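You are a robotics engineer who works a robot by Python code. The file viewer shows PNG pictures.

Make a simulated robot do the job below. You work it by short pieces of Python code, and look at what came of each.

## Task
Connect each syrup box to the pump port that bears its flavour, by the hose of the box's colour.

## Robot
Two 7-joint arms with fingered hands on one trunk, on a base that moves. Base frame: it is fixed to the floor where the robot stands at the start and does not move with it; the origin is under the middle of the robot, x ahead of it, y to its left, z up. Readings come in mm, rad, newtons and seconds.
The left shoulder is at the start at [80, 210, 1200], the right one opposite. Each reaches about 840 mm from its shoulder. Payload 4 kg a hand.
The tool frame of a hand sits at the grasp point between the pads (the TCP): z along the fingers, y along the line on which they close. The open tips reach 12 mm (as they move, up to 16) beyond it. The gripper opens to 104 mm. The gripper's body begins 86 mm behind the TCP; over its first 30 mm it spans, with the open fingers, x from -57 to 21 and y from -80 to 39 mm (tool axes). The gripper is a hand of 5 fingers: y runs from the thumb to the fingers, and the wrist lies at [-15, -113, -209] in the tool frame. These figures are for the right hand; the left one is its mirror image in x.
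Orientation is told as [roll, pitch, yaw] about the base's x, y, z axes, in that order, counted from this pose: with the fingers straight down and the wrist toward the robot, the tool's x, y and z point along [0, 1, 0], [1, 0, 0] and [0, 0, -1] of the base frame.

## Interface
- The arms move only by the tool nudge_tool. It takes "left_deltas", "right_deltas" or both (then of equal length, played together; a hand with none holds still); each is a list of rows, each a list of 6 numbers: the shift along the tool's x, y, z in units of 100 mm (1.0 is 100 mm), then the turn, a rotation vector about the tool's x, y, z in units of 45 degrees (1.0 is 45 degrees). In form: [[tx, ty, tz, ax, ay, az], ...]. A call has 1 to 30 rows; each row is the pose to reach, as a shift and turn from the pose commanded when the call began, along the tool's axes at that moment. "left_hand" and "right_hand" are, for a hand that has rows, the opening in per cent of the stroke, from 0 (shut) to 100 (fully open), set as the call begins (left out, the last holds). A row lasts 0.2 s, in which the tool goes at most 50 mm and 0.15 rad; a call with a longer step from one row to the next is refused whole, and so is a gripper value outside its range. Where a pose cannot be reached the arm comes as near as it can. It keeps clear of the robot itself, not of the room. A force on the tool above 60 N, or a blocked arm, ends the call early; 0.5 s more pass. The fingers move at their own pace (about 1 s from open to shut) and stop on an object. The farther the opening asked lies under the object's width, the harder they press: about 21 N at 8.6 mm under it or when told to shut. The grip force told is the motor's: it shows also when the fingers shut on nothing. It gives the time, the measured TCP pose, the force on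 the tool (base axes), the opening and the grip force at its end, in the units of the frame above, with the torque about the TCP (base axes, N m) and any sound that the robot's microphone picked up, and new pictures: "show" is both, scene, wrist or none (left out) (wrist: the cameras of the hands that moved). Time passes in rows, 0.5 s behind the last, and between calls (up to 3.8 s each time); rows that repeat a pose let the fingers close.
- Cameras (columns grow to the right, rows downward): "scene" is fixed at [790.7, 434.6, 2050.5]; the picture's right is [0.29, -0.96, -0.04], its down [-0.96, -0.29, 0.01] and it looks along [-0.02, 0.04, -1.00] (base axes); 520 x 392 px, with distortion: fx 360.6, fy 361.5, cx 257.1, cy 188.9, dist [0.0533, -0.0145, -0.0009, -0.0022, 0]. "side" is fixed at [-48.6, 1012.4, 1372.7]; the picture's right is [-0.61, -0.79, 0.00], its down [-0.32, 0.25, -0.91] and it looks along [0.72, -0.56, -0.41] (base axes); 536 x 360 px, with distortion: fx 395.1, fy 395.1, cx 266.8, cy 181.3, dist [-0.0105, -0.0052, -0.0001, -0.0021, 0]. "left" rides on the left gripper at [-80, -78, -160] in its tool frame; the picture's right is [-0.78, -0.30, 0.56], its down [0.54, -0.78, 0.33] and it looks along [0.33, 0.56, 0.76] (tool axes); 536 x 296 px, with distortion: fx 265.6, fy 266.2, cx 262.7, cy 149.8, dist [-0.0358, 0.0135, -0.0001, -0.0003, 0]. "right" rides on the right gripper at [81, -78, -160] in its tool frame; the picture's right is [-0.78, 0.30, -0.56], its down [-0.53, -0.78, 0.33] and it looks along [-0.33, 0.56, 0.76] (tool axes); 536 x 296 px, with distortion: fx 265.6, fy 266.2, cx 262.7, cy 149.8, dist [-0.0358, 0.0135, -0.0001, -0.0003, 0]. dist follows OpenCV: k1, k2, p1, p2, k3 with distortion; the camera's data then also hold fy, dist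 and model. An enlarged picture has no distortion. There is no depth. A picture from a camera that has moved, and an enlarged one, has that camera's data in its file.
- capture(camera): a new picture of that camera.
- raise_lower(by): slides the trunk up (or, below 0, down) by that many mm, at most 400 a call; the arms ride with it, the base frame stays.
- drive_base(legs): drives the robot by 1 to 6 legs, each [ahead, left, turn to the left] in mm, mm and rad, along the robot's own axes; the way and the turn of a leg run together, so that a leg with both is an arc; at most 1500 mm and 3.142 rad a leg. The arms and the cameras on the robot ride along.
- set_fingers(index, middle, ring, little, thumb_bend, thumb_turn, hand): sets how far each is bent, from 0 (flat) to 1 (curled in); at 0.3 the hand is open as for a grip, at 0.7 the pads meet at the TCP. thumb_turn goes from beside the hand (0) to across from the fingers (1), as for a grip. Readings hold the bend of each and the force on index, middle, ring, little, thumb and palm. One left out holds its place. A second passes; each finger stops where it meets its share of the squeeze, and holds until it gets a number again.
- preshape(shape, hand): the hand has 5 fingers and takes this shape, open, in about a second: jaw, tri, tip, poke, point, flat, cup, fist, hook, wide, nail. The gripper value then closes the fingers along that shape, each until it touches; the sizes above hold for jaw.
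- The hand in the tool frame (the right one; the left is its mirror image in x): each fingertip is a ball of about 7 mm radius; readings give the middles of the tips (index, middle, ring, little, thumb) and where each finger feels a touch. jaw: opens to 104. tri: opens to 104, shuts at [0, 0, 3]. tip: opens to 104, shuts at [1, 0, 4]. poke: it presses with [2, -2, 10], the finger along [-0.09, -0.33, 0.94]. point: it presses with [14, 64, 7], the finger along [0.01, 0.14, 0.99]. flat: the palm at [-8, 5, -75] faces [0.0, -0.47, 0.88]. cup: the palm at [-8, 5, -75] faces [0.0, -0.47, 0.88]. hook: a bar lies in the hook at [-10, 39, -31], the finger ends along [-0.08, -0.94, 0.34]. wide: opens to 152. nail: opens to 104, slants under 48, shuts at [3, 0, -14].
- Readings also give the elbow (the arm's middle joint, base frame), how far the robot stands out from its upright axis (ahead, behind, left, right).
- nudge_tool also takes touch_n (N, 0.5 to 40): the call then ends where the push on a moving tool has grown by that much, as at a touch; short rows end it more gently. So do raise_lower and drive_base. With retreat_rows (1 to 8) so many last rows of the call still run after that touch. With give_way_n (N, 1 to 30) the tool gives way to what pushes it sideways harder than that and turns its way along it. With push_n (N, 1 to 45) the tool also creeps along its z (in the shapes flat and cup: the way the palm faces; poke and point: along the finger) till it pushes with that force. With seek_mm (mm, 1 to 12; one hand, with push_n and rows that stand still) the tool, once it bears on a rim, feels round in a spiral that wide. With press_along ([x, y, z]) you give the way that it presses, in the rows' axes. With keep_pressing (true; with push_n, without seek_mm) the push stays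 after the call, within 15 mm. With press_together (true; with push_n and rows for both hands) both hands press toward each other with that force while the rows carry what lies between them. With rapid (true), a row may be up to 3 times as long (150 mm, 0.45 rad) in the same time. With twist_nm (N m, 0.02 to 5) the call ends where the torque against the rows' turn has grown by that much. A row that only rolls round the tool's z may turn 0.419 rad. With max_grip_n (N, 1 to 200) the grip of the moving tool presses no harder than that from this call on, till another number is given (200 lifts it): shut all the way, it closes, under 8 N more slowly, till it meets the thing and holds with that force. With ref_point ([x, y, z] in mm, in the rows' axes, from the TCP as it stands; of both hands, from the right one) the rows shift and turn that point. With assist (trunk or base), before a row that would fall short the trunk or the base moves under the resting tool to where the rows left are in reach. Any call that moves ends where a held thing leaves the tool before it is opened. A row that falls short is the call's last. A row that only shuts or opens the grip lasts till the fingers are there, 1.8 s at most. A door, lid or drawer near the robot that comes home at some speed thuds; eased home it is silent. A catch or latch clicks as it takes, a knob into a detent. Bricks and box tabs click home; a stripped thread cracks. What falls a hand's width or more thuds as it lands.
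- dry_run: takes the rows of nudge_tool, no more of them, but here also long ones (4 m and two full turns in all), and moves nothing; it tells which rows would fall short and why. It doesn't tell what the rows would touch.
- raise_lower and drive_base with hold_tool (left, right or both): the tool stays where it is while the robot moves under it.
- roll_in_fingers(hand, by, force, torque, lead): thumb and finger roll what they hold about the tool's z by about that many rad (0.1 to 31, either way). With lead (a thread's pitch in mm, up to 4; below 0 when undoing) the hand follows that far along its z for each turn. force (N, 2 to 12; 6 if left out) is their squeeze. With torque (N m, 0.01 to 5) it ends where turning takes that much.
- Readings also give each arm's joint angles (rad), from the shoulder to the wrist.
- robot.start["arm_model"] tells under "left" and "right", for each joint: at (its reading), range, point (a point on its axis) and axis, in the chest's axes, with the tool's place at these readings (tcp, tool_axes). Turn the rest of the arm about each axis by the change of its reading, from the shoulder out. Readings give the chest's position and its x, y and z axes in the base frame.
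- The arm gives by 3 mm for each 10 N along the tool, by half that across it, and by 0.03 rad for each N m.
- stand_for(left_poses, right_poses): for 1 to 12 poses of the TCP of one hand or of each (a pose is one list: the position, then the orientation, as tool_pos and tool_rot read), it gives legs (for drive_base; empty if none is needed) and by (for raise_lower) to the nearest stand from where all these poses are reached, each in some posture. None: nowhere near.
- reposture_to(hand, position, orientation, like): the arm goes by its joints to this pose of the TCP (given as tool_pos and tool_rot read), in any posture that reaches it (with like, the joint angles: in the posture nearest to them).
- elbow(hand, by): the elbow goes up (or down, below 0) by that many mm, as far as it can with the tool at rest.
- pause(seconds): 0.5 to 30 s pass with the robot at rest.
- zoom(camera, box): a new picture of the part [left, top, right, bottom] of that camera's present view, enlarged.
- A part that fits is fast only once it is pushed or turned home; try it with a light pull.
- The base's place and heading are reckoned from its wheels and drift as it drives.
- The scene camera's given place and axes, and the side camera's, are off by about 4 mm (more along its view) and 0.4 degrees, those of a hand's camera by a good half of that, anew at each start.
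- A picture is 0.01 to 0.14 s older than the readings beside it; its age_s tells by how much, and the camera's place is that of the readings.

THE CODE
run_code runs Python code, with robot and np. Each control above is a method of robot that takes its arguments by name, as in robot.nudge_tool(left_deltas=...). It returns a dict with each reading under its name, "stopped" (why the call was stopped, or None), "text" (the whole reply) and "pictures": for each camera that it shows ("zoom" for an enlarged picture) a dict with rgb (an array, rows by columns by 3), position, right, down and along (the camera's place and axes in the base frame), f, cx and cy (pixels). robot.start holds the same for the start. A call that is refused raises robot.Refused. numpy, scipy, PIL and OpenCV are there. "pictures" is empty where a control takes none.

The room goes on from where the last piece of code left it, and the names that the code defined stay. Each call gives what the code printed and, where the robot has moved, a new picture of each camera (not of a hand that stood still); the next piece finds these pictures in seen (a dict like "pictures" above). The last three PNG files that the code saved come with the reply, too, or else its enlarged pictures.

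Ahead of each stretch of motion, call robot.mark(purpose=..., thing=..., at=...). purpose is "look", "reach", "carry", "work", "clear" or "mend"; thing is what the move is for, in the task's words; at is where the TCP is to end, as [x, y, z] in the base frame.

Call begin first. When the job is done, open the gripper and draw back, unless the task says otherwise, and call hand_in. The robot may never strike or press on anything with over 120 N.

Request:
begin()

```text
The code runs in /workdir/runs/start0.
time: 0.0
left_tool_pos: [242.3, 353.0, 1020.7]
left_tool_rot: [-0.002, 0.001, 0.002]
left_wrist_force: [-0.3, -0.2, -0.2]
left_ft_torque: [0.03, -0.04, 0.0]
left_finger_gap: 103.8
left_gripper_force: 0.1
left_shape: jaw
left_bend: [0.3, 0.3, 0.3, 0.3, 0.3, 0.97]
left_finger forces: [0.0, 0.1, 0.0, 0.0, 0.0, 0.0]
left_fingertips: [[-6.1, 58.0, 3.1], [10.9, 58.7, 4.2], [27.9, 59.6, -0.2], [42.9, 57.3, -19.1], [0.4, -59.4, 2.4]]
left_joint angles: [-0.88, -0.962, 2.087, 2.447, 1.503, -1.698, -0.009]
left_elbow: [-88.2, 380.5, 1022.2]
right_tool_pos: [605.8, 57.8, 1108.2]
right_tool_rot: [-0.002, 0.001, -0.001]
right_wrist_force: [-0.4, -0.9, 0.5]
right_ft_torque: [0.05, -0.02, 0.03]
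right_finger_gap: 103.8
right_gripper_force: 0.0
right_shape: jaw
right_bend: [0.3, 0.3, 0.3, 0.3, 0.3, 0.97]
right_finger forces: [0.0, 0.0, 0.0, 0.1, 0.0, 0.0]
right_fingertips: [[6.5, 57.6, 3.0], [-10.7, 59.0, 3.7], [-27.3, 58.8, -0.5], [-43.6, 57.2, -19.4], [0.5, -58.7, 2.0]]
right_joint angles: [-0.597, 1.279, 0.091, 1.073, -0.412, -1.752, 0.346]
right_elbow: [310.3, -48.3, 1093.1]
trunk travel left (down, up): [-575.0, 265.0]
robot x, y, heading: [3.0, 0.1, 0.003]
stands out: [682.0, 270.0, 448.0, 298.0]
chest position: [2.6, 0.4, 1200.2]
chest axes: [[1.0, 0.0, -0.0018], [0.0, 1.0, -0.0015], [0.0018, 0.0015, 1.0]]
at 0 s; pictures: scene, right, left, side
```

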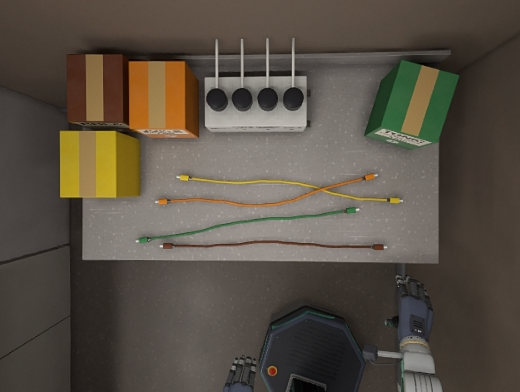

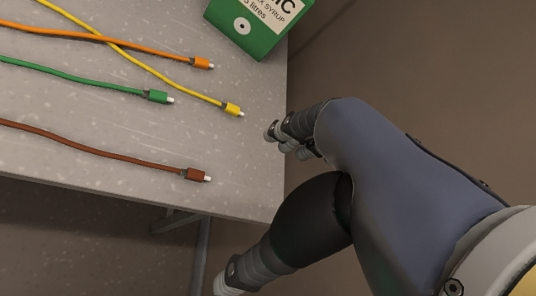

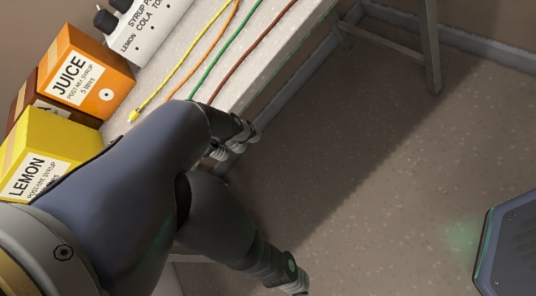

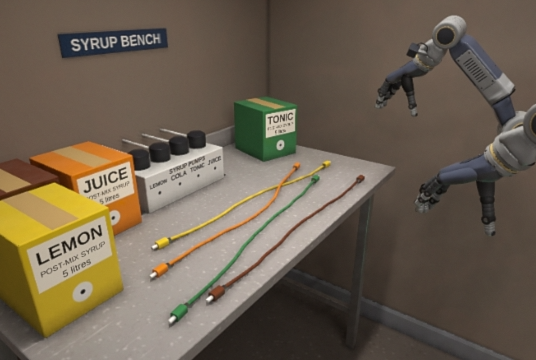

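```python
from PIL import Image
import json
print(robot.start.keys())
print(json.dumps(robot.start['arm_model'], default=lambda o: np.asarray(o).tolist()))
for k,v in robot.start['pictures'].items():
    print(k, {a:(b if a!='rgb' else b.shape) for a,b in v.items()})
z1=robot.zoom(camera='scene', box=[50,30,250,210])
z2=robot.zoom(camera='scene', box=[190,30,330,140])
z3=robot.zoom(camera='scene', box=[340,45,470,165])
for z in (z1,z2,z3):
    print({a:(b if a!='rgb' else b.shape) for a,b in z['pictures']['zoom'].items()})
print(z1['text'])
```

```text
dict_keys(['stopped', 'text', 'time', 'left_tool_pos', 'left_tool_rot', 'left_wrist_force', 'left_ft_torque', 'left_finger_gap', 'left_gripper_force', 'left_shape', 'left_bend', 'left_finger forces', 'left_fingertips', 'left_joint angles', 'left_elbow', 'right_tool_pos', 'right_tool_rot', 'right_wrist_force', 'right_ft_torque', 'right_finger_gap', 'right_gripper_force', 'right_shape', 'right_bend', 'right_finger forces', 'right_fingertips', 'right_joint angles', 'right_elbow', 'trunk travel left (down, up)', 'robot x, y, heading', 'stands out', 'chest position', 'chest axes', 'pictures', 'arm_model'])
{"left": {"at": [-0.8793, -0.9622, 2.08794, 2.44748, 1.50238, -1.69821, -0.0082], "range": [[-1.8675, 1.8675], [-1.15192, 2.16421], [-2.56563, 2.56563], [0.03491, 2.56563], [-2.86234, 2.86234], [-2.00713, 2.00713], [-3.00197, 3.00197]], "point": [[77.8, 208.1, 70.5], [77.9, 208.2, 0.5], [30.9, 265.2, -50.9], [-88.5, 382.6, -179.1], [-20.8, 363.4, -110.8], [124.8, 364.8, 32.0], [167.1, 364.9, -23.8]], "axis": [[-0.0018, -0.0015, 1.0], [-0.7703, -0.6376, -0.0023], [0.5222, -0.6329, 0.5717], [0.699, -0.0665, -0.712], [-0.7139, -0.007, -0.7002], [0.0063, -1.0, 0.0035], [-0.6038, -0.001, 0.7971]], "slides": [false, false, false,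 false, false, false, false], "tcp": [238.8, 350.1, -177.0], "tool_axes": [[0.0002, 1.0, 0.0014], [1.0, -0.0002, 0.0025], [0.0025, 0.0014, -1.0]]}, "right": {"at": [-0.59655, 1.2788, 0.08988, 1.07425, -0.4112, -1.75196, 0.34488], "range": [[-1.8675, 1.8675], [-1.15192, 2.16421], [-2.56563, 2.56563], [0.03491, 2.56563], [-2.86234, 2.86234], [-2.00713, 2.00713], [-3.00197, 3.00197]], "point": [[77.8, -211.9, 69.9], [77.9, -211.8, -0.1], [149.2, -163.3, -25.8], [310.0, -52.0, -104.9], [359.2, -28.8, -23.2], [487.5, 38.9, 120.2], [529.8, 38.9, 64.4]], "axis": [[0.0018, 0.0015, -1.0], [0.5618, -0.8273, -0.0002], [0.7928, 0.5385, -0.2856], [0.5383, -0.8383, -0.0863], [0.6291, 0.3316, 0.7031], [0.2693, -0.9414, 0.203], [0.6039, 0.0008, -0.7971]], "slides": [false, false, false, false, false, false, false], "tcp": [601.5, 54.1, -88.7], "tool_axes": [[0.0002, 1.0, 0.0012], [1.0, -0.0002, 0.0026], [0.0026, 0.0012, -1.0]]}}
scene {'position': array([ 790.7,  434.6, 2050.5]), 'right': array([ 0.2881, -0.9566, -0.0438]), 'down': array([-0.9574, -0.2886,  0.0057]), 'along': array([-0.0181,  0.0403, -0.999 ]), 'f': 360.6, 'cx': 257.1, 'cy': 188.9, 'fy': 361.5, 'dist': array([ 0.0533, -0.0145, -0.0009, -0.0022,  0.    ]), 'model': 'radial', 'age_s': 0.077, 'rgb': (392, 520, 3)}
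right {'position': array([ 527.6,  138.2, 1268.6]), 'right': array([ 0.2956, -0.7755,  0.5579]), 'down': array([-0.7776, -0.5345, -0.3311]), 'along': array([ 0.555 , -0.336 , -0.7611]), 'f': 265.6, 'cx': 262.7, 'cy': 149.8, 'fy': 266.2, 'dist': array([-0.0358,  0.0135, -0.0001, -0.0003,  0.    ]), 'model': 'radial', 'age_s': 0.082, 'rgb': (296, 536, 3)}
left {'position': array([ 165.5,  273.9, 1179.9]), 'right': array([-0.2977, -0.7766, -0.5551]), 'down': array([-0.7765,  0.5353, -0.3323]), 'along': array([ 0.5553,  0.3322, -0.7624]), 'f': 265.6, 'cx': 262.7, 'cy': 149.8, 'fy': 266.2, 'dist': array([-0.0358,  0.0135, -0.0001, -0.0003,  0.    ]), 'model': 'radial', 'age_s': 0.077, 'rgb': (296, 536, 3)}
side {'position': array([ -48.6, 1012.4, 1372.7]), 'right': array([-0.6091, -0.7931,  0.    ]), 'down': array([-0.3234,  0.2484, -0.9131]), 'along': array([ 0.7242, -0.5562, -0.4077]), 'f': 395.1, 'cx': 266.8, 'cy': 181.3, 'fy': 395.1, 'dist': array([-0.0105, -0.0052, -0.0001, -0.0021,  0.    ]), 'model': 'radial', 'age_s': 0.068, 'rgb': (360, 536, 3)}
{'position': array([ 790.7,  434.6, 2050.5]), 'right': array([ 0.2881, -0.9566, -0.0438]), 'down': array([-0.9574, -0.2886,  0.0057]), 'along': array([-0.0181,  0.0403, -0.999 ]), 'f': 794.0, 'cx': 491.2, 'cy': 345.2, 'age_s': 0.077, 'rgb': (392, 520, 3)}
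{'position': array([ 790.7,  434.6, 2050.5]), 'right': array([ 0.2881, -0.9566, -0.0438]), 'down': array([-0.9574, -0.2886,  0.0057]), 'along': array([-0.0181,  0.0403, -0.999 ]), 'f': 1304.8, 'cx': 249.1, 'cy': 567.4, 'age_s': 0.077, 'rgb': (392, 520, 3)}
{'position': array([ 790.7,  434.6, 2050.5]), 'right': array([ 0.2881, -0.9566, -0.0438]), 'down': array([-0.9574, -0.2886,  0.0057]), 'along': array([-0.0181,  0.0403, -0.999 ]), 'f': 1190.9, 'cx': -223.0, 'cy': 468.9, 'age_s': 0.077, 'rgb': (392, 520, 3)}
2.20 times; it has an f, cx and cy of its own
at 0 s; pictures: 002_zoom.png, 003_zoom.png, 004_zoom.png
```

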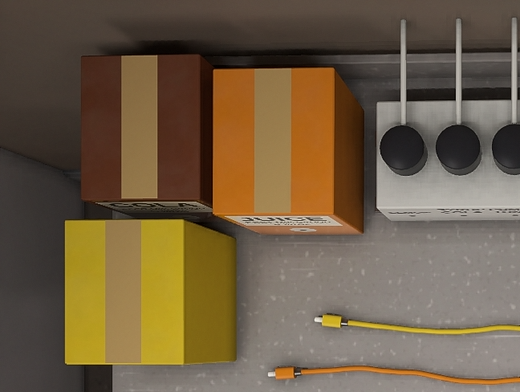

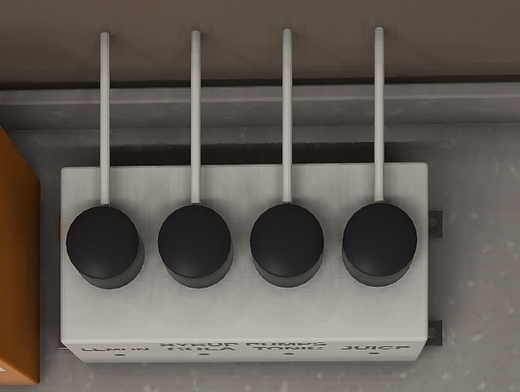

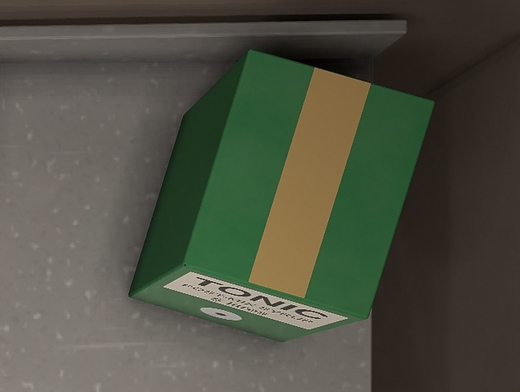

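```python
Z={}
def zm(name,cam,box):
    z=robot.zoom(camera=cam, box=box)['pictures']['zoom']; Z[name]=z; return z
zm('s_pump','side',[130,125,240,220]);
zm('s_left','side',[0,130,200,345]);
zm('s_tonic','side',[225,90,375,200]);
```

```text
at 0 s; pictures: 005_zoom.png, 006_zoom.png, 007_zoom.png
```

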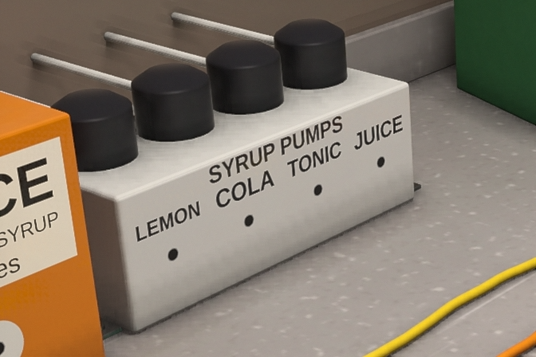

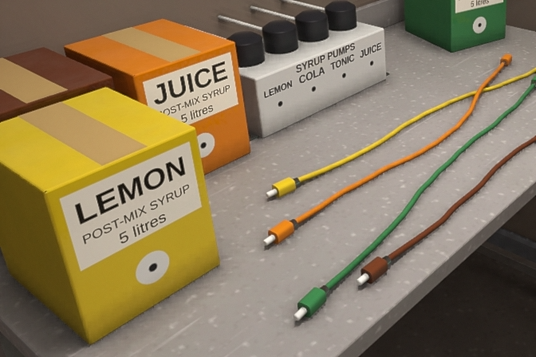

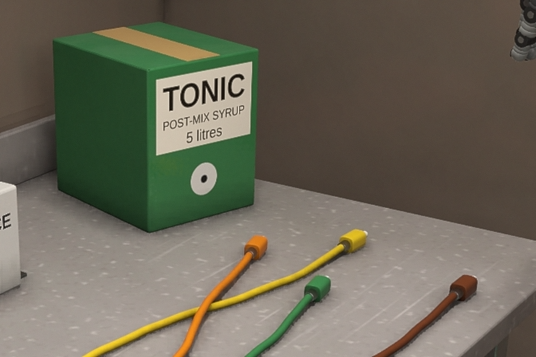

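```python
import cv2
def ray(p,u,v):
    if 'dist' in p and p.get('dist') is not None:
        K=np.array([[p['f'],0,p['cx']],[0,p.get('fy',p['f']),p['cy']],[0,0,1.]])
        xy=cv2.undistortPoints(np.array([[[u,v]]],float),K,np.array(p['dist'],float))[0,0]
    else:
        xy=np.array([(u-p['cx'])/p['f'],(v-p['cy'])/p.get('fy',p['f'])])
    d=np.array(p['along'])+xy[0]*np.array(p['right'])+xy[1]*np.array(p['down'])
    return np.array(p['position'],float), d/np.linalg.norm(d)
def onz(p,u,v,z):
    o,d=ray(p,u,v); return o+d*(z-o[2])/d[2]
def onplane(p,u,v,q,n):
    o,d=ray(p,u,v); return o+d*((np.array(q)-o)@n)/(d@n)
def tri(*obs):
    A=np.zeros((3,3));b=np.zeros(3);R=[]
    for p,u,v in obs:
        o,d=ray(p,u,v);M=np.eye(3)-np.outer(d,d);A+=M;b+=M@o;R.append((o,M))
    x=np.linalg.solve(A,b)
    return x,[round(float(np.linalg.norm(M@(x-o))),1) for o,M in R]
def proj(p,X):
    X=np.atleast_2d(X)-np.array(p['position'])
    c=np.stack([X@p['right'],X@p['down'],X@p['along']],1)
    x=c[:,0]/c[:,2];y=c[:,1]/c[:,2]
    if p.get('dist') is not None:
        k1,k2,p1,p2,k3=p['dist'];r2=x*x+y*y;s=1+k1*r2+k2*r2**2+k3*r2**3
        x,y=x*s+2*p1*x*y+p2*(r2+2*x*x),y*s+p1*(r2+2*y*y)+2*p2*x*y
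    return np.stack([p['f']*x+p['cx'],p.get('fy',p['f'])*y+p['cy']],1).squeeze()
np.set_printoptions(precision=1,suppress=True)
def save(name,img,s=2):
    im=Image.fromarray(np.asarray(img).astype(np.uint8)); im=im.resize((int(im.width*s),int(im.height*s)),Image.BICUBIC); im.save(name)
zm('t_L','scene',[125,165,215,255]); zm('t_R','scene',[330,165,420,255]); zm('t_gap','scene',[58,95,145,160]);
save('a.png',Z['t_L']['rgb']);save('b.png',Z['t_R']['rgb']);save('c.png',Z['t_gap']['rgb'])
```

```text
at 0 s; pictures: a.png, b.png, c.png
```

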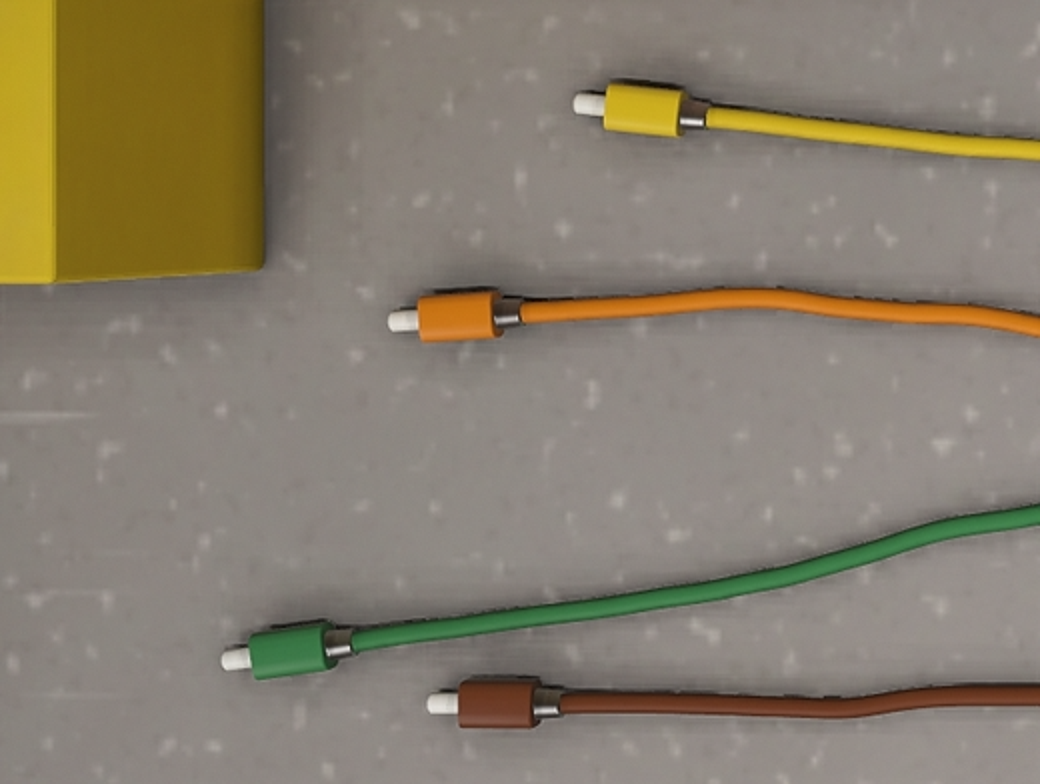

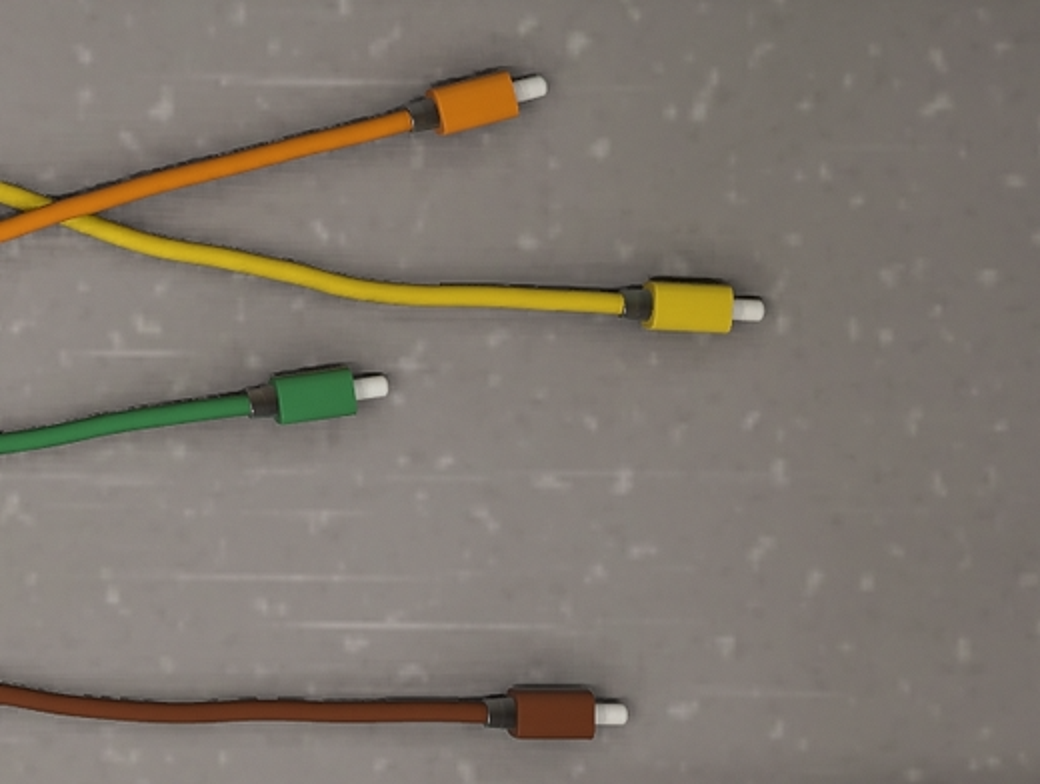

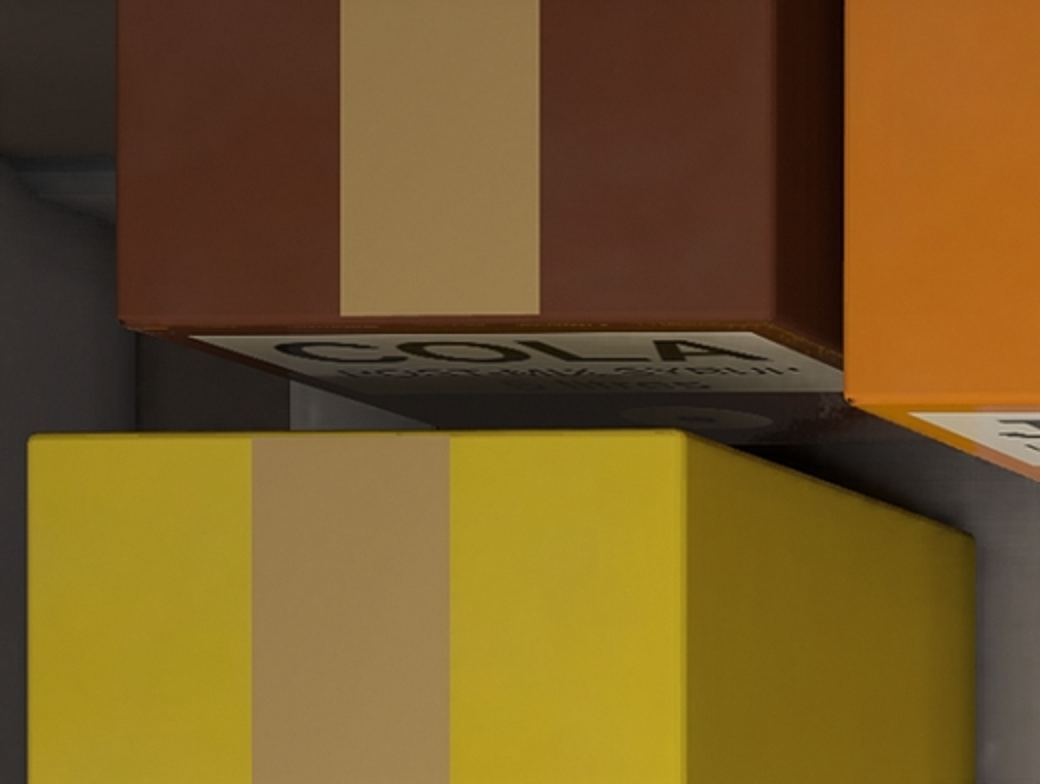

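```python
zm('s_L','side',[135,230,245,335]); zm('s_R','side',[280,150,375,195]); zm('s_lem','side',[0,180,135,345]);
save('a.png',Z['s_L']['rgb']);save('b.png',Z['s_R']['rgb']);save('c.png',Z['s_lem']['rgb'])
```

```text
at 0 s; pictures: a.png, b.png, c.png
```

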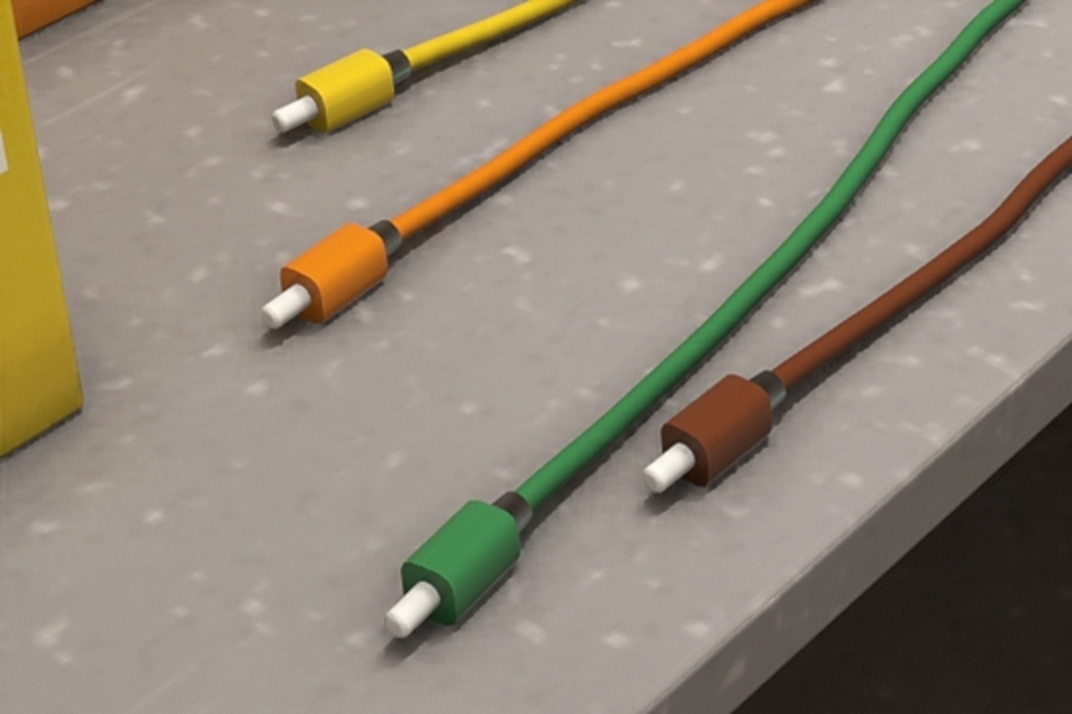

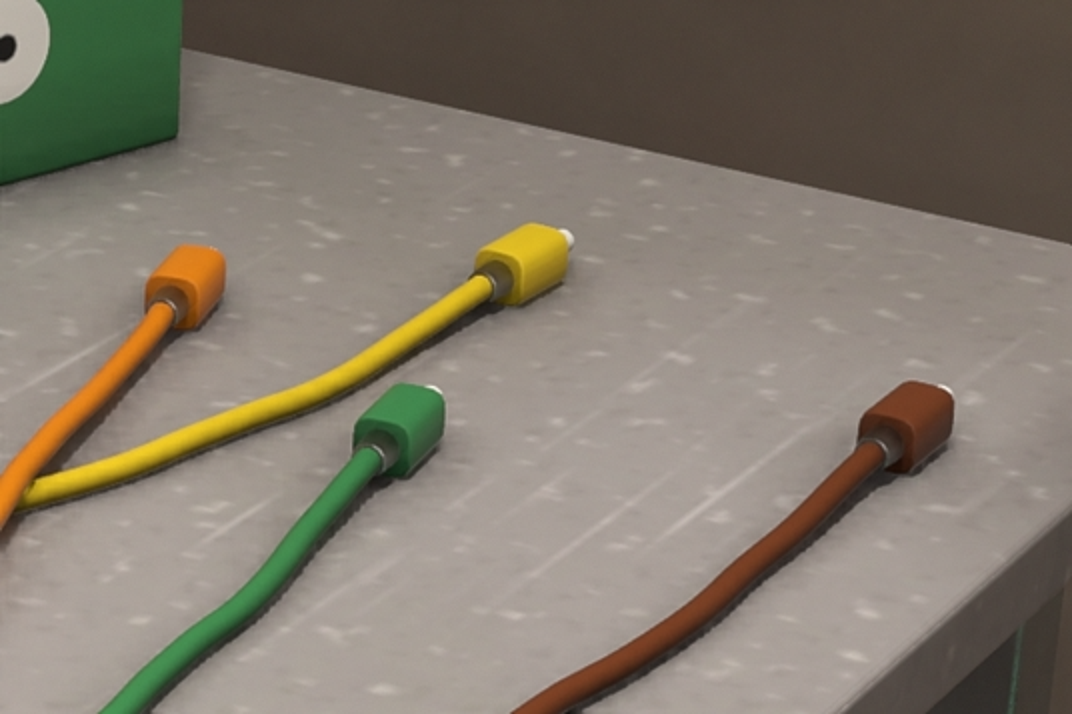

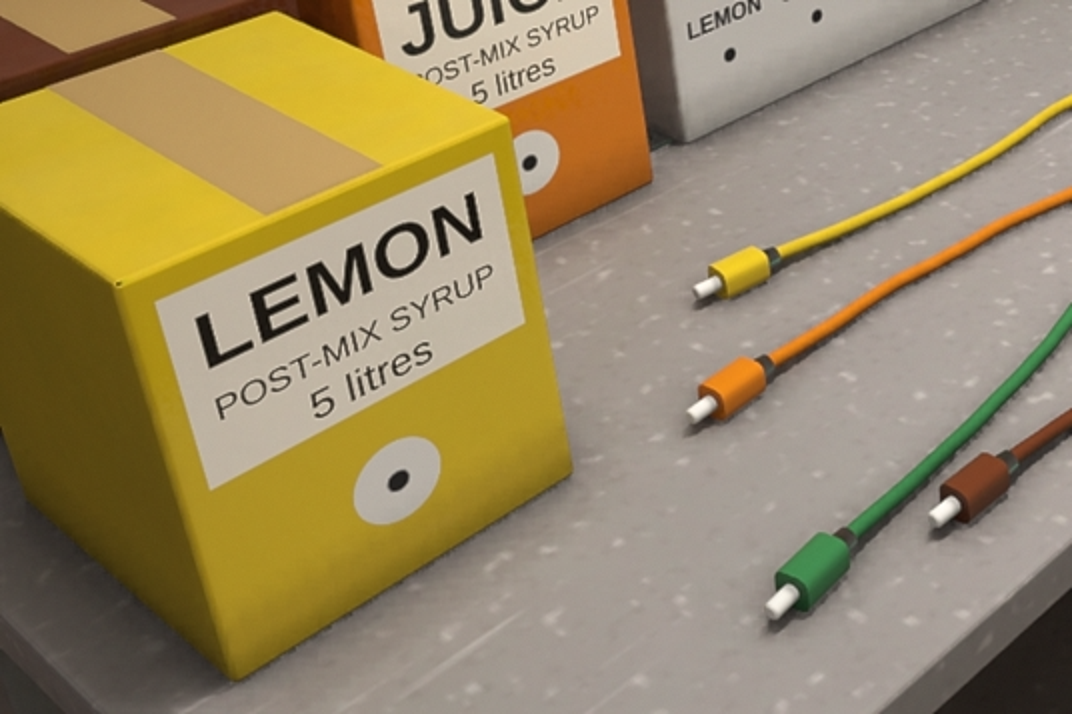

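```python
def o2(n,u,v,s=2): return (Z[n],(u+.5)/s-.5,(v+.5)/s-.5)
Z['t_left']=z1['pictures']['zoom'];Z['t_pump']=z2['pictures']['zoom'];Z['t_tonic']=z3['pictures']['zoom']
Z['right0']=robot.start['pictures']['right'];Z['left0']=robot.start['pictures']['left']
P={}
def T(name,*obs):
    x,e=tri(*obs);P[name]=x;print(name,x,e);return x
T('yL_tip',o2('t_L',574,103),o2('s_L',278,122))
T('oL_tip',o2('t_L',389,321),o2('s_L',269,318))
T('gL_tip',o2('t_L',222,660),o2('s_L',395,627))
T('bL_tip',o2('t_L',428,703),o2('s_L',652,482))
T('yL_col',o2('t_L',707,115),o2('s_L',407,65))
T('oL_col',o2('t_L',522,311),o2('s_L',395,233))
T('gL_col',o2('t_L',353,641),o2('s_L',522,504))
T('bL_col',o2('t_L',561,701),o2('s_L',778,382))
T('oR_col',o2('t_R',410,120),o2('s_R',163,313))
T('yR_col',o2('t_R',623,302),o2('s_R',485,287))
T('gR_col',o2('t_R',250,404),o2('s_R',371,460))
T('bR_col',o2('t_R',487,712),o2('s_R',872,453))
T('p1',o2('t_pump',119.5,354.5,1),o2('s_pump',173,254.5,1))
T('p2',o2('t_pump',204,354,1),o2('s_pump',248.7,220.5,1))
T('p3',o2('t_pump',289,353.5,1),o2('s_pump',318,190,1))
T('p4',o2('t_pump',374,353,1),o2('s_pump',381,162,1))
T('tonic_port',o2('t_tonic',221,314.5,1),o2('s_tonic',204,179,1))
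T('juice_port',o2('t_left',303,230,1),o2('s_lem',530,162))
T('lem_FLtop',o2('t_left',65,364,1),o2('s_lem',118,285))
T('lem_FRtop',o2('t_left',184,365,1),o2('s_lem',508,117))
T('lem_BRtop',o2('t_left',184,220,1),o2('s_lem',280,12))
T('lem_FRbot',o2('t_left',235,360,1),o2('s_lem',572,472))
T('ton_FLtop',o2('t_tonic',186,264,1),o2('s_tonic',148,70,1))
T('ton_FRtop',o2('t_tonic',371,319,1),o2('s_tonic',258,48,1))
T('ton_FLbot',o2('t_tonic',128,296,1),o2('s_tonic',149,232,1))
T('ton_BLtop',o2('t_tonic',249,49,1),o2('s_tonic',53,39,1))
T('pump_FLtop',o2('t_pump',61,339,1),o2('s_pump',115,196,1))
T('pump_FRtop',o2('t_pump',428,337,1),o2('s_pump',408,84,1))
```

```text
yL_tip [729.9 751.7 856.3] [0.3, 0.3]
oL_tip [629.2 796.5 856.5] [0.2, 0.2]
gL_tip [485.4 821.4 856.7] [0.1, 0.1]
bL_tip [493.2 740.1 856.5] [0.0, 0.0]
yL_col [739.7 700.7 854.6] [1.3, 1.3]
oL_col [647.4 747.6 855.9] [1.0, 1.0]
gL_col [507.3 774.  857. ] [0.7, 0.7]
bL_col [508.7 690.  856.9] [1.1, 1.1]
oR_col [899.7 163.6 854.6] [0.2, 0.2]
yR_col [856.9  67.7 853.3] [0.7, 0.7]
gR_col [780.4 189.3 854.2] [0.4, 0.4]
bR_col [695.8  72.2 854.6] [0.1, 0.1]
p1 [917.5 645.7 896.3] [0.4, 0.4]
p2 [939.2 573.8 896.2] [0.2, 0.2]
p3 [960.8 501.6 895.7] [0.3, 0.3]
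p4 [982.3 429.8 895.6] [0.4, 0.4]
tonic_port [1033.4  117.1  894.5] [0.2, 0.2]
juice_port [851.9 794.6 897.5] [0.0, 0.0]
lem_FLtop [ 587.6 1003.2 1036.6] [0.1, 0.1]
lem_FRtop [ 632.6  852.1 1036.3] [1.1, 1.1]
lem_BRtop [ 812.8  905.3 1035.5] [0.1, 0.1]
lem_FRbot [633.5 853.7 849.3] [0.0, 0.0]
ton_FLtop [1036.6  195.3 1033.4] [0.3, 0.3]
ton_FRtop [1035.7   37.  1035.2] [0.6, 0.6]
ton_FLbot [1034.8  196.7  847.4] [0.8, 0.8]
ton_BLtop [1222.8  196.8 1034. ] [1.4, 1.4]
pump_FLtop [909.2 685.7 956.9] [0.6, 0.6]
pump_FRtop [998.1 390.5 952.9] [0.7, 0.7]
at 0 s; pictures: none, as the robot has not moved
```

```python
th=np.arctan2(P['p4'][0]-P['p1'][0],P['p1'][1]-P['p4'][1]);print(np.degrees(th))
U=np.array([np.cos(th),np.sin(th),0]);V=np.array([-np.sin(th),np.cos(th),0]);W=np.array([0,0,1.])
RT=np.stack([U,V,W],1)
def tb(x): return np.asarray(x)@RT
def bs(x): return np.asarray(x)@RT.T
for k,v in P.items(): print(k,tb(v))
sc=robot.start['pictures']['scene']; sd=robot.start['pictures']['side']
for n,(u,v) in dict(FL=(83,260),FR=(438,263),BR=(441,62),).items(): print(n,tb(onz(sc,u,v,847)))
for n,(u,v) in dict(cFL=(81,202),cFR=(200,200),cBL=(81,55),cBR=(200,55),jFL=(213,215),jFR=(334,214),jBR=(335,67),lBL=(65,220)).items(): print(n,tb(onz(Z['t_left'],u,v,1035.5)))
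def pz(n,u,v,z): return tb(onz(*o2(n,u,v),z))
print('plug sizes')
for n,pts in [('t_R',[(627,715),(595,714),(514,714),(487,712)]),('t_L',[(428,703),(458,703),(533,703),(561,701)])]:
    print([pz(n,u,v,855.5) for u,v in pts])
print(pz('t_R',555,690,858),pz('t_R',555,738,860),pz('t_R',610,704,855.5),pz('t_R',610,725,855.5),pz('t_R',400,702,851),pz('t_R',400,722,851))
print('lemon port',tb(onplane(*o2('s_lem',398.5,481),P['lem_FRtop'],U)))
# hose lengths
def trace(pts): 
    q=np.array([tb(onz(sc,u,v,852)) for u,v in pts]);return q,np.linalg.norm(np.diff(q,axis=0),axis=1).sum()
for n,pts in dict(y=[(177,177),(192,179),(220,182),(260,181),(290,182),(320,189),(355,198),(388,200),(403,201)],o=[(155,201),(171,202),(200,201),(240,205),(280,200),(320,189),(365,178),(378,175)],g=[(136,241),(152,239),(200,229),(240,222),(280,217),(320,214),(346,211),(360,209)],b=[(160,246),(176,246),(220,246),(270,241),(300,242),(340,246),(373,247),(388,247)]).items():
    q,L=trace(pts);print(n,L,q[0],q[-1])
```

```text
16.719596662643813
yL_tip [915.3 510.  856.3]
oL_tip [831.8 581.8 856.5]
gL_tip [701.2 647.  856.7]
bL_tip [685.3 566.9 856.5]
yL_col [910.  458.3 854.6]
oL_col [835.1 529.7 855.9]
gL_col [708.5 595.3 857. ]
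bL_col [685.7 514.5 856.9]
oR_col [ 908.7 -102.2  854.6]
yR_col [ 840.2 -181.7  853.3]
gR_col [801.9 -43.2 854.2]
bR_col [ 687.2 -131.   854.6]
p1 [1064.4  354.5  896.3]
p2 [1064.5  279.3  896.2]
p3 [1064.5  204.   895.7]
p4 [1064.4  129.   895.6]
tonic_port [1023.4 -185.1  894.5]
juice_port [1044.5  515.9  897.5]
lem_FLtop [ 851.4  791.8 1036.6]
lem_FRtop [ 851.   634.1 1036.3]
lem_BRtop [1038.9  633.2 1035.5]
lem_FRbot [852.3 635.4 849.3]
ton_FLtop [1048.9 -111.2 1033.4]
ton_FRtop [1002.5 -262.5 1035.2]
ton_FLbot [1047.6 -109.3  847.4]
ton_BLtop [1227.7 -163.3 1034. ]
pump_FLtop [1068.1  395.2  956.9]
pump_FRtop [1068.2   86.8  952.9]
FL [635.8 827.2 847. ]
FR [ 636.5 -345.3  847. ]
BR [1282.  -350.1  847. ]
cFL [1063.2  770.4 1035.5]
cFR [1064.7  612.1 1035.5]
cBL [1255.1  770.  1035.5]
cBR [1252.7  611.8 1035.5]
jFL [1045.2  594.9 1035.5]
jFR [1045.5  436.3 1035.5]
jBR [1234.6  434.9 1035.5]
lBL [1039.8  791.9 1035.5]
plug sizes
[array([ 686.6, -182.5,  855.5]), array([ 686.8, -170.7,  855.5]), array([ 686.6, -140.8,  855.5]), array([ 687.3, -130.8,  855.5])]
[array([685.2, 567.2, 855.5]), array([685.3, 555.6, 855.5]), array([685.5, 526.4, 855.5]), array([686.3, 515.6, 855.5])]
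[ 696.1 -155.2  858. ] [ 678.5 -154.7  860. ] [ 690.6 -176.2  855.5] [ 682.8 -176.2  855.5] [690.  -99.7 851. ] [682.5 -99.7 851. ]
lemon port [851.  713.6 897.3]
y 750.867536316061 [914.8 509.5 852. ] [ 836.5 -233.6  852. ]
o 749.7898899740807 [834.5 583.5 852. ] [ 920.9 -153.9  852. ]
g 752.3974839829556 [700.7 647.2 852. ] [809.9 -96.5 852. ]
b 754.1650545662259 [684.2 566.5 852. ] [ 686.8 -186.1  852. ]
at 0 s; pictures: none, as the robot has not moved
```

```python
zm('t_rob','scene',[200,240,470,392]); zm('s_rob','side',[360,0,536,130]); zm('s_rob2','side',[390,100,536,260]);
save('a.png',Z['t_rob']['rgb']);save('b.png',Z['s_rob']['rgb']);save('c.png',Z['s_rob2']['rgb'])
```

```text
at 0 s; pictures: a.png, b.png, c.png
```

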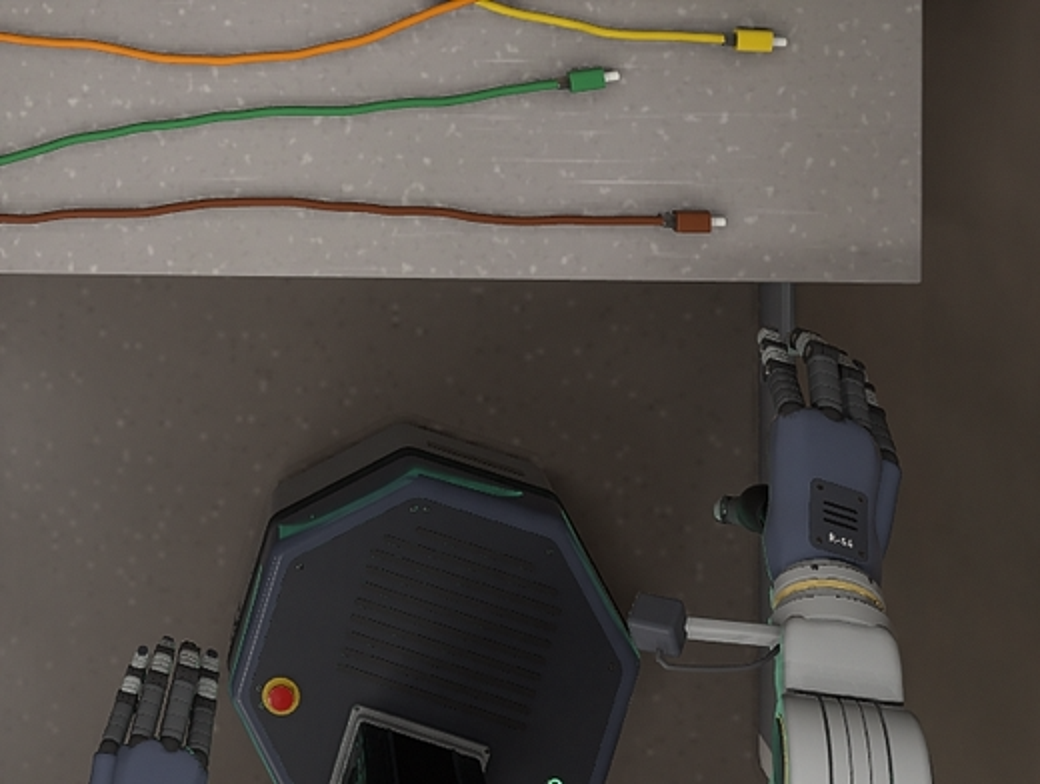

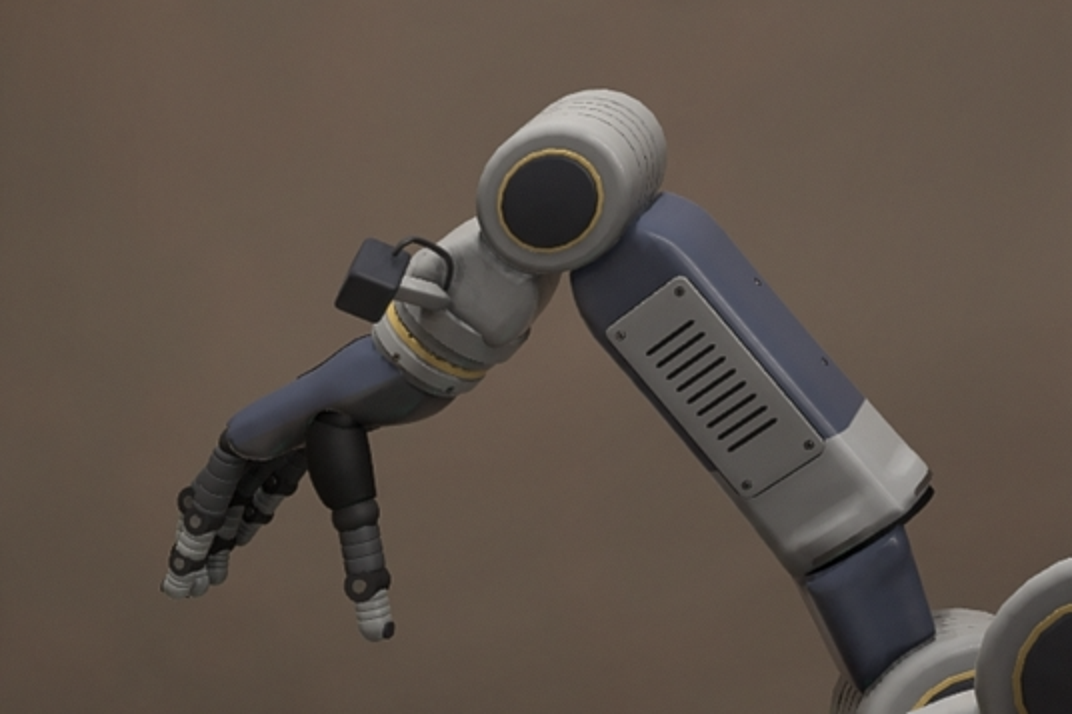

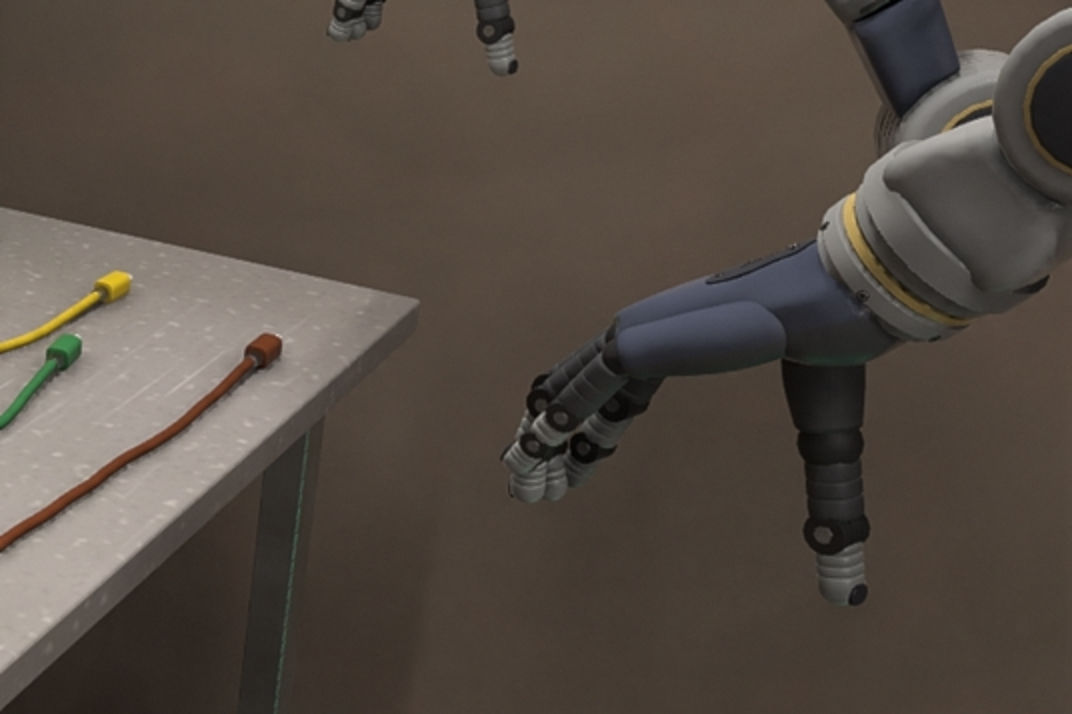

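```python
from scipy.spatial.transform import Rotation as Rot
from scipy.optimize import least_squares
for z in (0,250,300,350):
    print(z,[np.round(onz(*o2('t_rob',u,v),z)[:2]) for u,v in [(408,450),(557,492),(640,660),(232,670),(272,522),(357,707),(488,748)]])
print('wall foot',tb(onz(*o2('t_rob',760,350),0)),tb(onz(sc,70,200,0)))
AM=robot.start['arm_model']
R0=np.array([[0,1,0],[1,0,0],[0,0,-1.]]).T
def rpy2R(r): return Rot.from_euler('xyz',r).as_matrix()@R0
def R2rpy(R): return Rot.from_matrix(R@R0.T).as_euler('xyz')
def rv(a): return Rot.from_rotvec(a).as_matrix()
def fk(hand,q,full=False):
    m=AM[hand];R=np.eye(3);t=np.zeros(3);pts=[]
    for i in range(7):
        p=np.array(m['point'][i]);a=np.array(m['axis'][i]);a=a/np.linalg.norm(a)
        pts.append(R@p+t)
        Ri=rv(a*(q[i]-m['at'][i]));t=R@(p-Ri@p)+t;R=R@Ri
    tp=R@np.array(m['tcp'])+t;TR=R@np.array(m['tool_axes']).T
    return (tp,TR,pts) if full else (tp,TR)
def ik(hand,p,R,q0,w=0.02):
    rg=np.array(AM[hand]['range']);mid=rg.mean(1);half=(rg[:,1]-rg[:,0])/2
    def f(q):
        a,B=fk(hand,q)
        return np.r_[(a-p)/100,Rot.from_matrix(B@R.T).as_rotvec()*2,w*((q-mid)/half)**3,w*.3*(q-q0)]
    s=least_squares(f,np.clip(q0,rg[:,0]+1e-3,rg[:,1]-1e-3),bounds=(rg[:,0],rg[:,1]))
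    a,B=fk(hand,s.x)
    return s.x,np.linalg.norm(a-p),np.linalg.norm(Rot.from_matrix(B@R.T).as_rotvec())
def Rz(d): return rv([0,0,np.radians(d)])
def plugR(hand,ang,tilt=10,roll=0):
    """tool axes (bench frame) for a plug whose pin points at bench angle ang; index side to the pin"""
    a=np.array([np.cos(np.radians(ang)),np.sin(np.radians(ang)),0]);s=1 if hand=='right' else -1
    x=s*a;z=np.array([0,0,-1.]);y=np.cross(z,x)
    R=np.stack([x,y,z],1)
    R=rv(np.cross(a,[0,0,1.])*np.radians(tilt))@R   # fingers lean toward the pin
    return rv(a*np.radians(roll)*s)@R
print(plugR('right',0,10,20),plugR('left',0,10,20))
def test(hand,stand,poses,q0=None):
    su,sv,sa,cz=stand;Rb=Rz(sa);q=np.array(AM[hand]['at']) if q0 is None else q0
    for n,p,R in poses:
        pc=Rb.T@(np.array(p)-[su,sv,cz]);q,e,er=ik(hand,pc,Rb.T@R,q)
        el=Rb@fk(hand,q,True)[2][3]+[su,sv,cz]
        print(f'{n:10s} e={e:.0f} er={er:.2f}',np.round(q,2).tolist(),'elbow',np.round(el))
    return q
for stand in [(470,0,0,1250),(470,0,-17,1250),(470,100,-17,1300)]:
    print(stand)
    test('left',stand,[('oR',(915,-126,856),plugR('left',-74)),('p4',(1045,129,896),plugR('left',0)),('gR',(805,-68,856),plugR('left',-81)),('tonic',(1005,-180,896),plugR('left',-17)),('bR',(687,-156,856),plugR('left',-90)),('p2',(1045,279,896),plugR('left',0)),('yR',(838,-207,856),plugR('left',-93)),('p1',(1045,354,896),plugR('left',0))])
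```

```text
0 [array([200.,  67.]), array([ 207., -155.]), array([  10., -339.]), array([-187.,  218.]), array([ 39., 225.]), array([-182.,   29.]), array([-180., -169.])]
250 [array([272., 112.]), array([278., -83.]), array([ 105., -245.]), array([-67., 245.]), array([131., 251.]), array([-63.,  79.]), array([-62., -95.])]
300 [array([286., 121.]), array([292., -69.]), array([ 124., -226.]), array([-44., 250.]), array([149., 256.]), array([-40.,  88.]), array([-38., -80.])]
350 [array([301., 130.]), array([306., -55.]), array([ 143., -207.]), array([-20., 255.]), array([168., 261.]), array([-16.,  98.]), array([-15., -66.])]
wall foot [ 362.7 -497.3    0. ] [ 805.5 1351.8    0. ]
[[ 1.   0.   0.2]
 [-0.1 -0.9  0.3]
 [ 0.2 -0.3 -0.9]] [[-1.   0.   0.2]
 [-0.1  0.9 -0.3]
 [-0.2 -0.3 -0.9]]
(470, 0, 0, 1250)
oR         e=0 er=0.00 [-1.19, 0.47, 0.4, 1.35, -0.67, -1.34, 1.13] elbow [586.  94. 975.]
p4         e=0 er=0.00 [-0.85, 0.96, 1.02, 0.99, -1.43, -1.5, 1.69] elbow [ 695.   17. 1071.]
gR         e=0 er=0.00 [-1.05, 0.07, -0.01, 1.81, -0.54, -1.49, 1.21] elbow [548. 209. 950.]
tonic      e=13 er=0.07 [-0.91, 1.31, 0.01, 0.03, -0.62, -1.54, 2.3] elbow [ 723.  -16. 1153.]
bR         e=0 er=0.00 [-1.06, 0.2, -0.5, 1.69, -0.55, -1.67, 1.5] elbow [577. 176. 953.]
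p2         e=0 er=0.00 [-0.49, 0.74, 0.7, 1.2, -1.06, -1.5, 1.41] elbow [ 710.  108. 1018.]
yR         e=0 er=0.00 [-1.07, 0.45, -0.05, 1.35, -0.47, -1.35, 1.13] elbow [604. 110. 972.]
p1         e=0 er=0.00 [-0.37, 0.76, 0.79, 1.2, -1.07, -1.38, 1.25] elbow [ 727.  124. 1024.]
(470, 0, -17, 1250)
oR         e=0 er=0.00 [-1.17, 0.3, 0.58, 1.6, -0.68, -1.42, 1.16] elbow [603. 103. 959.]
p4         e=0 er=0.00 [-0.76, 0.88, 1.23, 1.33, -1.44, -1.45, 1.53] elbow [ 700.  -31. 1054.]
gR         e=0 er=0.00 [-0.93, -0.12, 0.01, 1.98, -0.59, -1.55, 1.35] elbow [587. 229. 955.]
tonic      e=0 er=0.00 [-0.83, 1.11, 0.72, 0.5, -1.27, -1.69, 2.12] elbow [ 706.  -66. 1103.]
bR         e=0 er=0.00 [-1.1, 0.08, -0.3, 1.8, -0.65, -1.76, 1.6] elbow [613. 172. 950.]
p2         e=0 er=0.00 [-0.35, 0.63, 0.93, 1.48, -1.06, -1.47, 1.25] elbow [ 729.   64. 1001.]
yR         e=0 er=0.00 [-1.03, 0.29, 0.13, 1.56, -0.55, -1.42, 1.15] elbow [620. 111. 957.]
p1         e=0 er=0.00 [-0.17, 0.67, 0.98, 1.45, -1.03, -1.35, 1.07] elbow [ 756.   81. 1008.]
(470, 100, -17, 1300)
oR         e=0 er=0.00 [-1.12, 0.55, 0.51, 1.1, -0.84, -1.26, 1.4] elbow [ 618.  136. 1035.]
p4         e=0 er=0.00 [-0.79, 0.91, 1.16, 0.99, -1.48, -1.5, 1.89] elbow [ 697.   63. 1109.]
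gR         e=0 er=0.00 [-1.12, 0.16, 0.1, 1.54, -0.64, -1.47, 1.51] elbow [ 608.  250. 1001.]
tonic      e=29 er=0.16 [-0.75, 1.24, 0.14, 0.03, -0.7, -1.47, 2.45] elbow [ 742.   36. 1184.]
bR         e=0 er=0.00 [-1.12, 0.37, -0.33, 1.31, -0.54, -1.6, 1.76] elbow [ 626.  188. 1014.]
p2         e=0 er=0.00 [-0.57, 0.61, 0.94, 1.31, -1.12, -1.5, 1.57] elbow [ 699.  143. 1048.]
yR         e=0 er=0.00 [-1.13, 0.57, 0.24, 1.02, -0.69, -1.2, 1.33] elbow [ 623.  131. 1038.]
p1         e=0 er=0.00 [-0.49, 0.63, 1.12, 1.37, -1.15, -1.34, 1.37] elbow [ 713.  143. 1054.]
at 0 s; pictures: none, as the robot has not moved
```

```python
zm('l_leg','left',[300,0,500,130]); zm('s_leg','side',[250,180,450,360]); zm('l_leg2','left',[130,130,330,296])
save('a.png',Z['l_leg']['rgb']);save('b.png',Z['s_leg']['rgb']);save('c.png',Z['l_leg2']['rgb'])
print(tb(onz(Z['left0'],433,92,0)))
x,e=tri((Z['left0'],433,92),(sd,352,355));print(tb(x),e)
```

```text
[ 716.3 -270.4    0. ]
[ 702.2 -272.4  -23.9] [22.4, 22.4]
at 0 s; pictures: a.png, b.png, c.png
```

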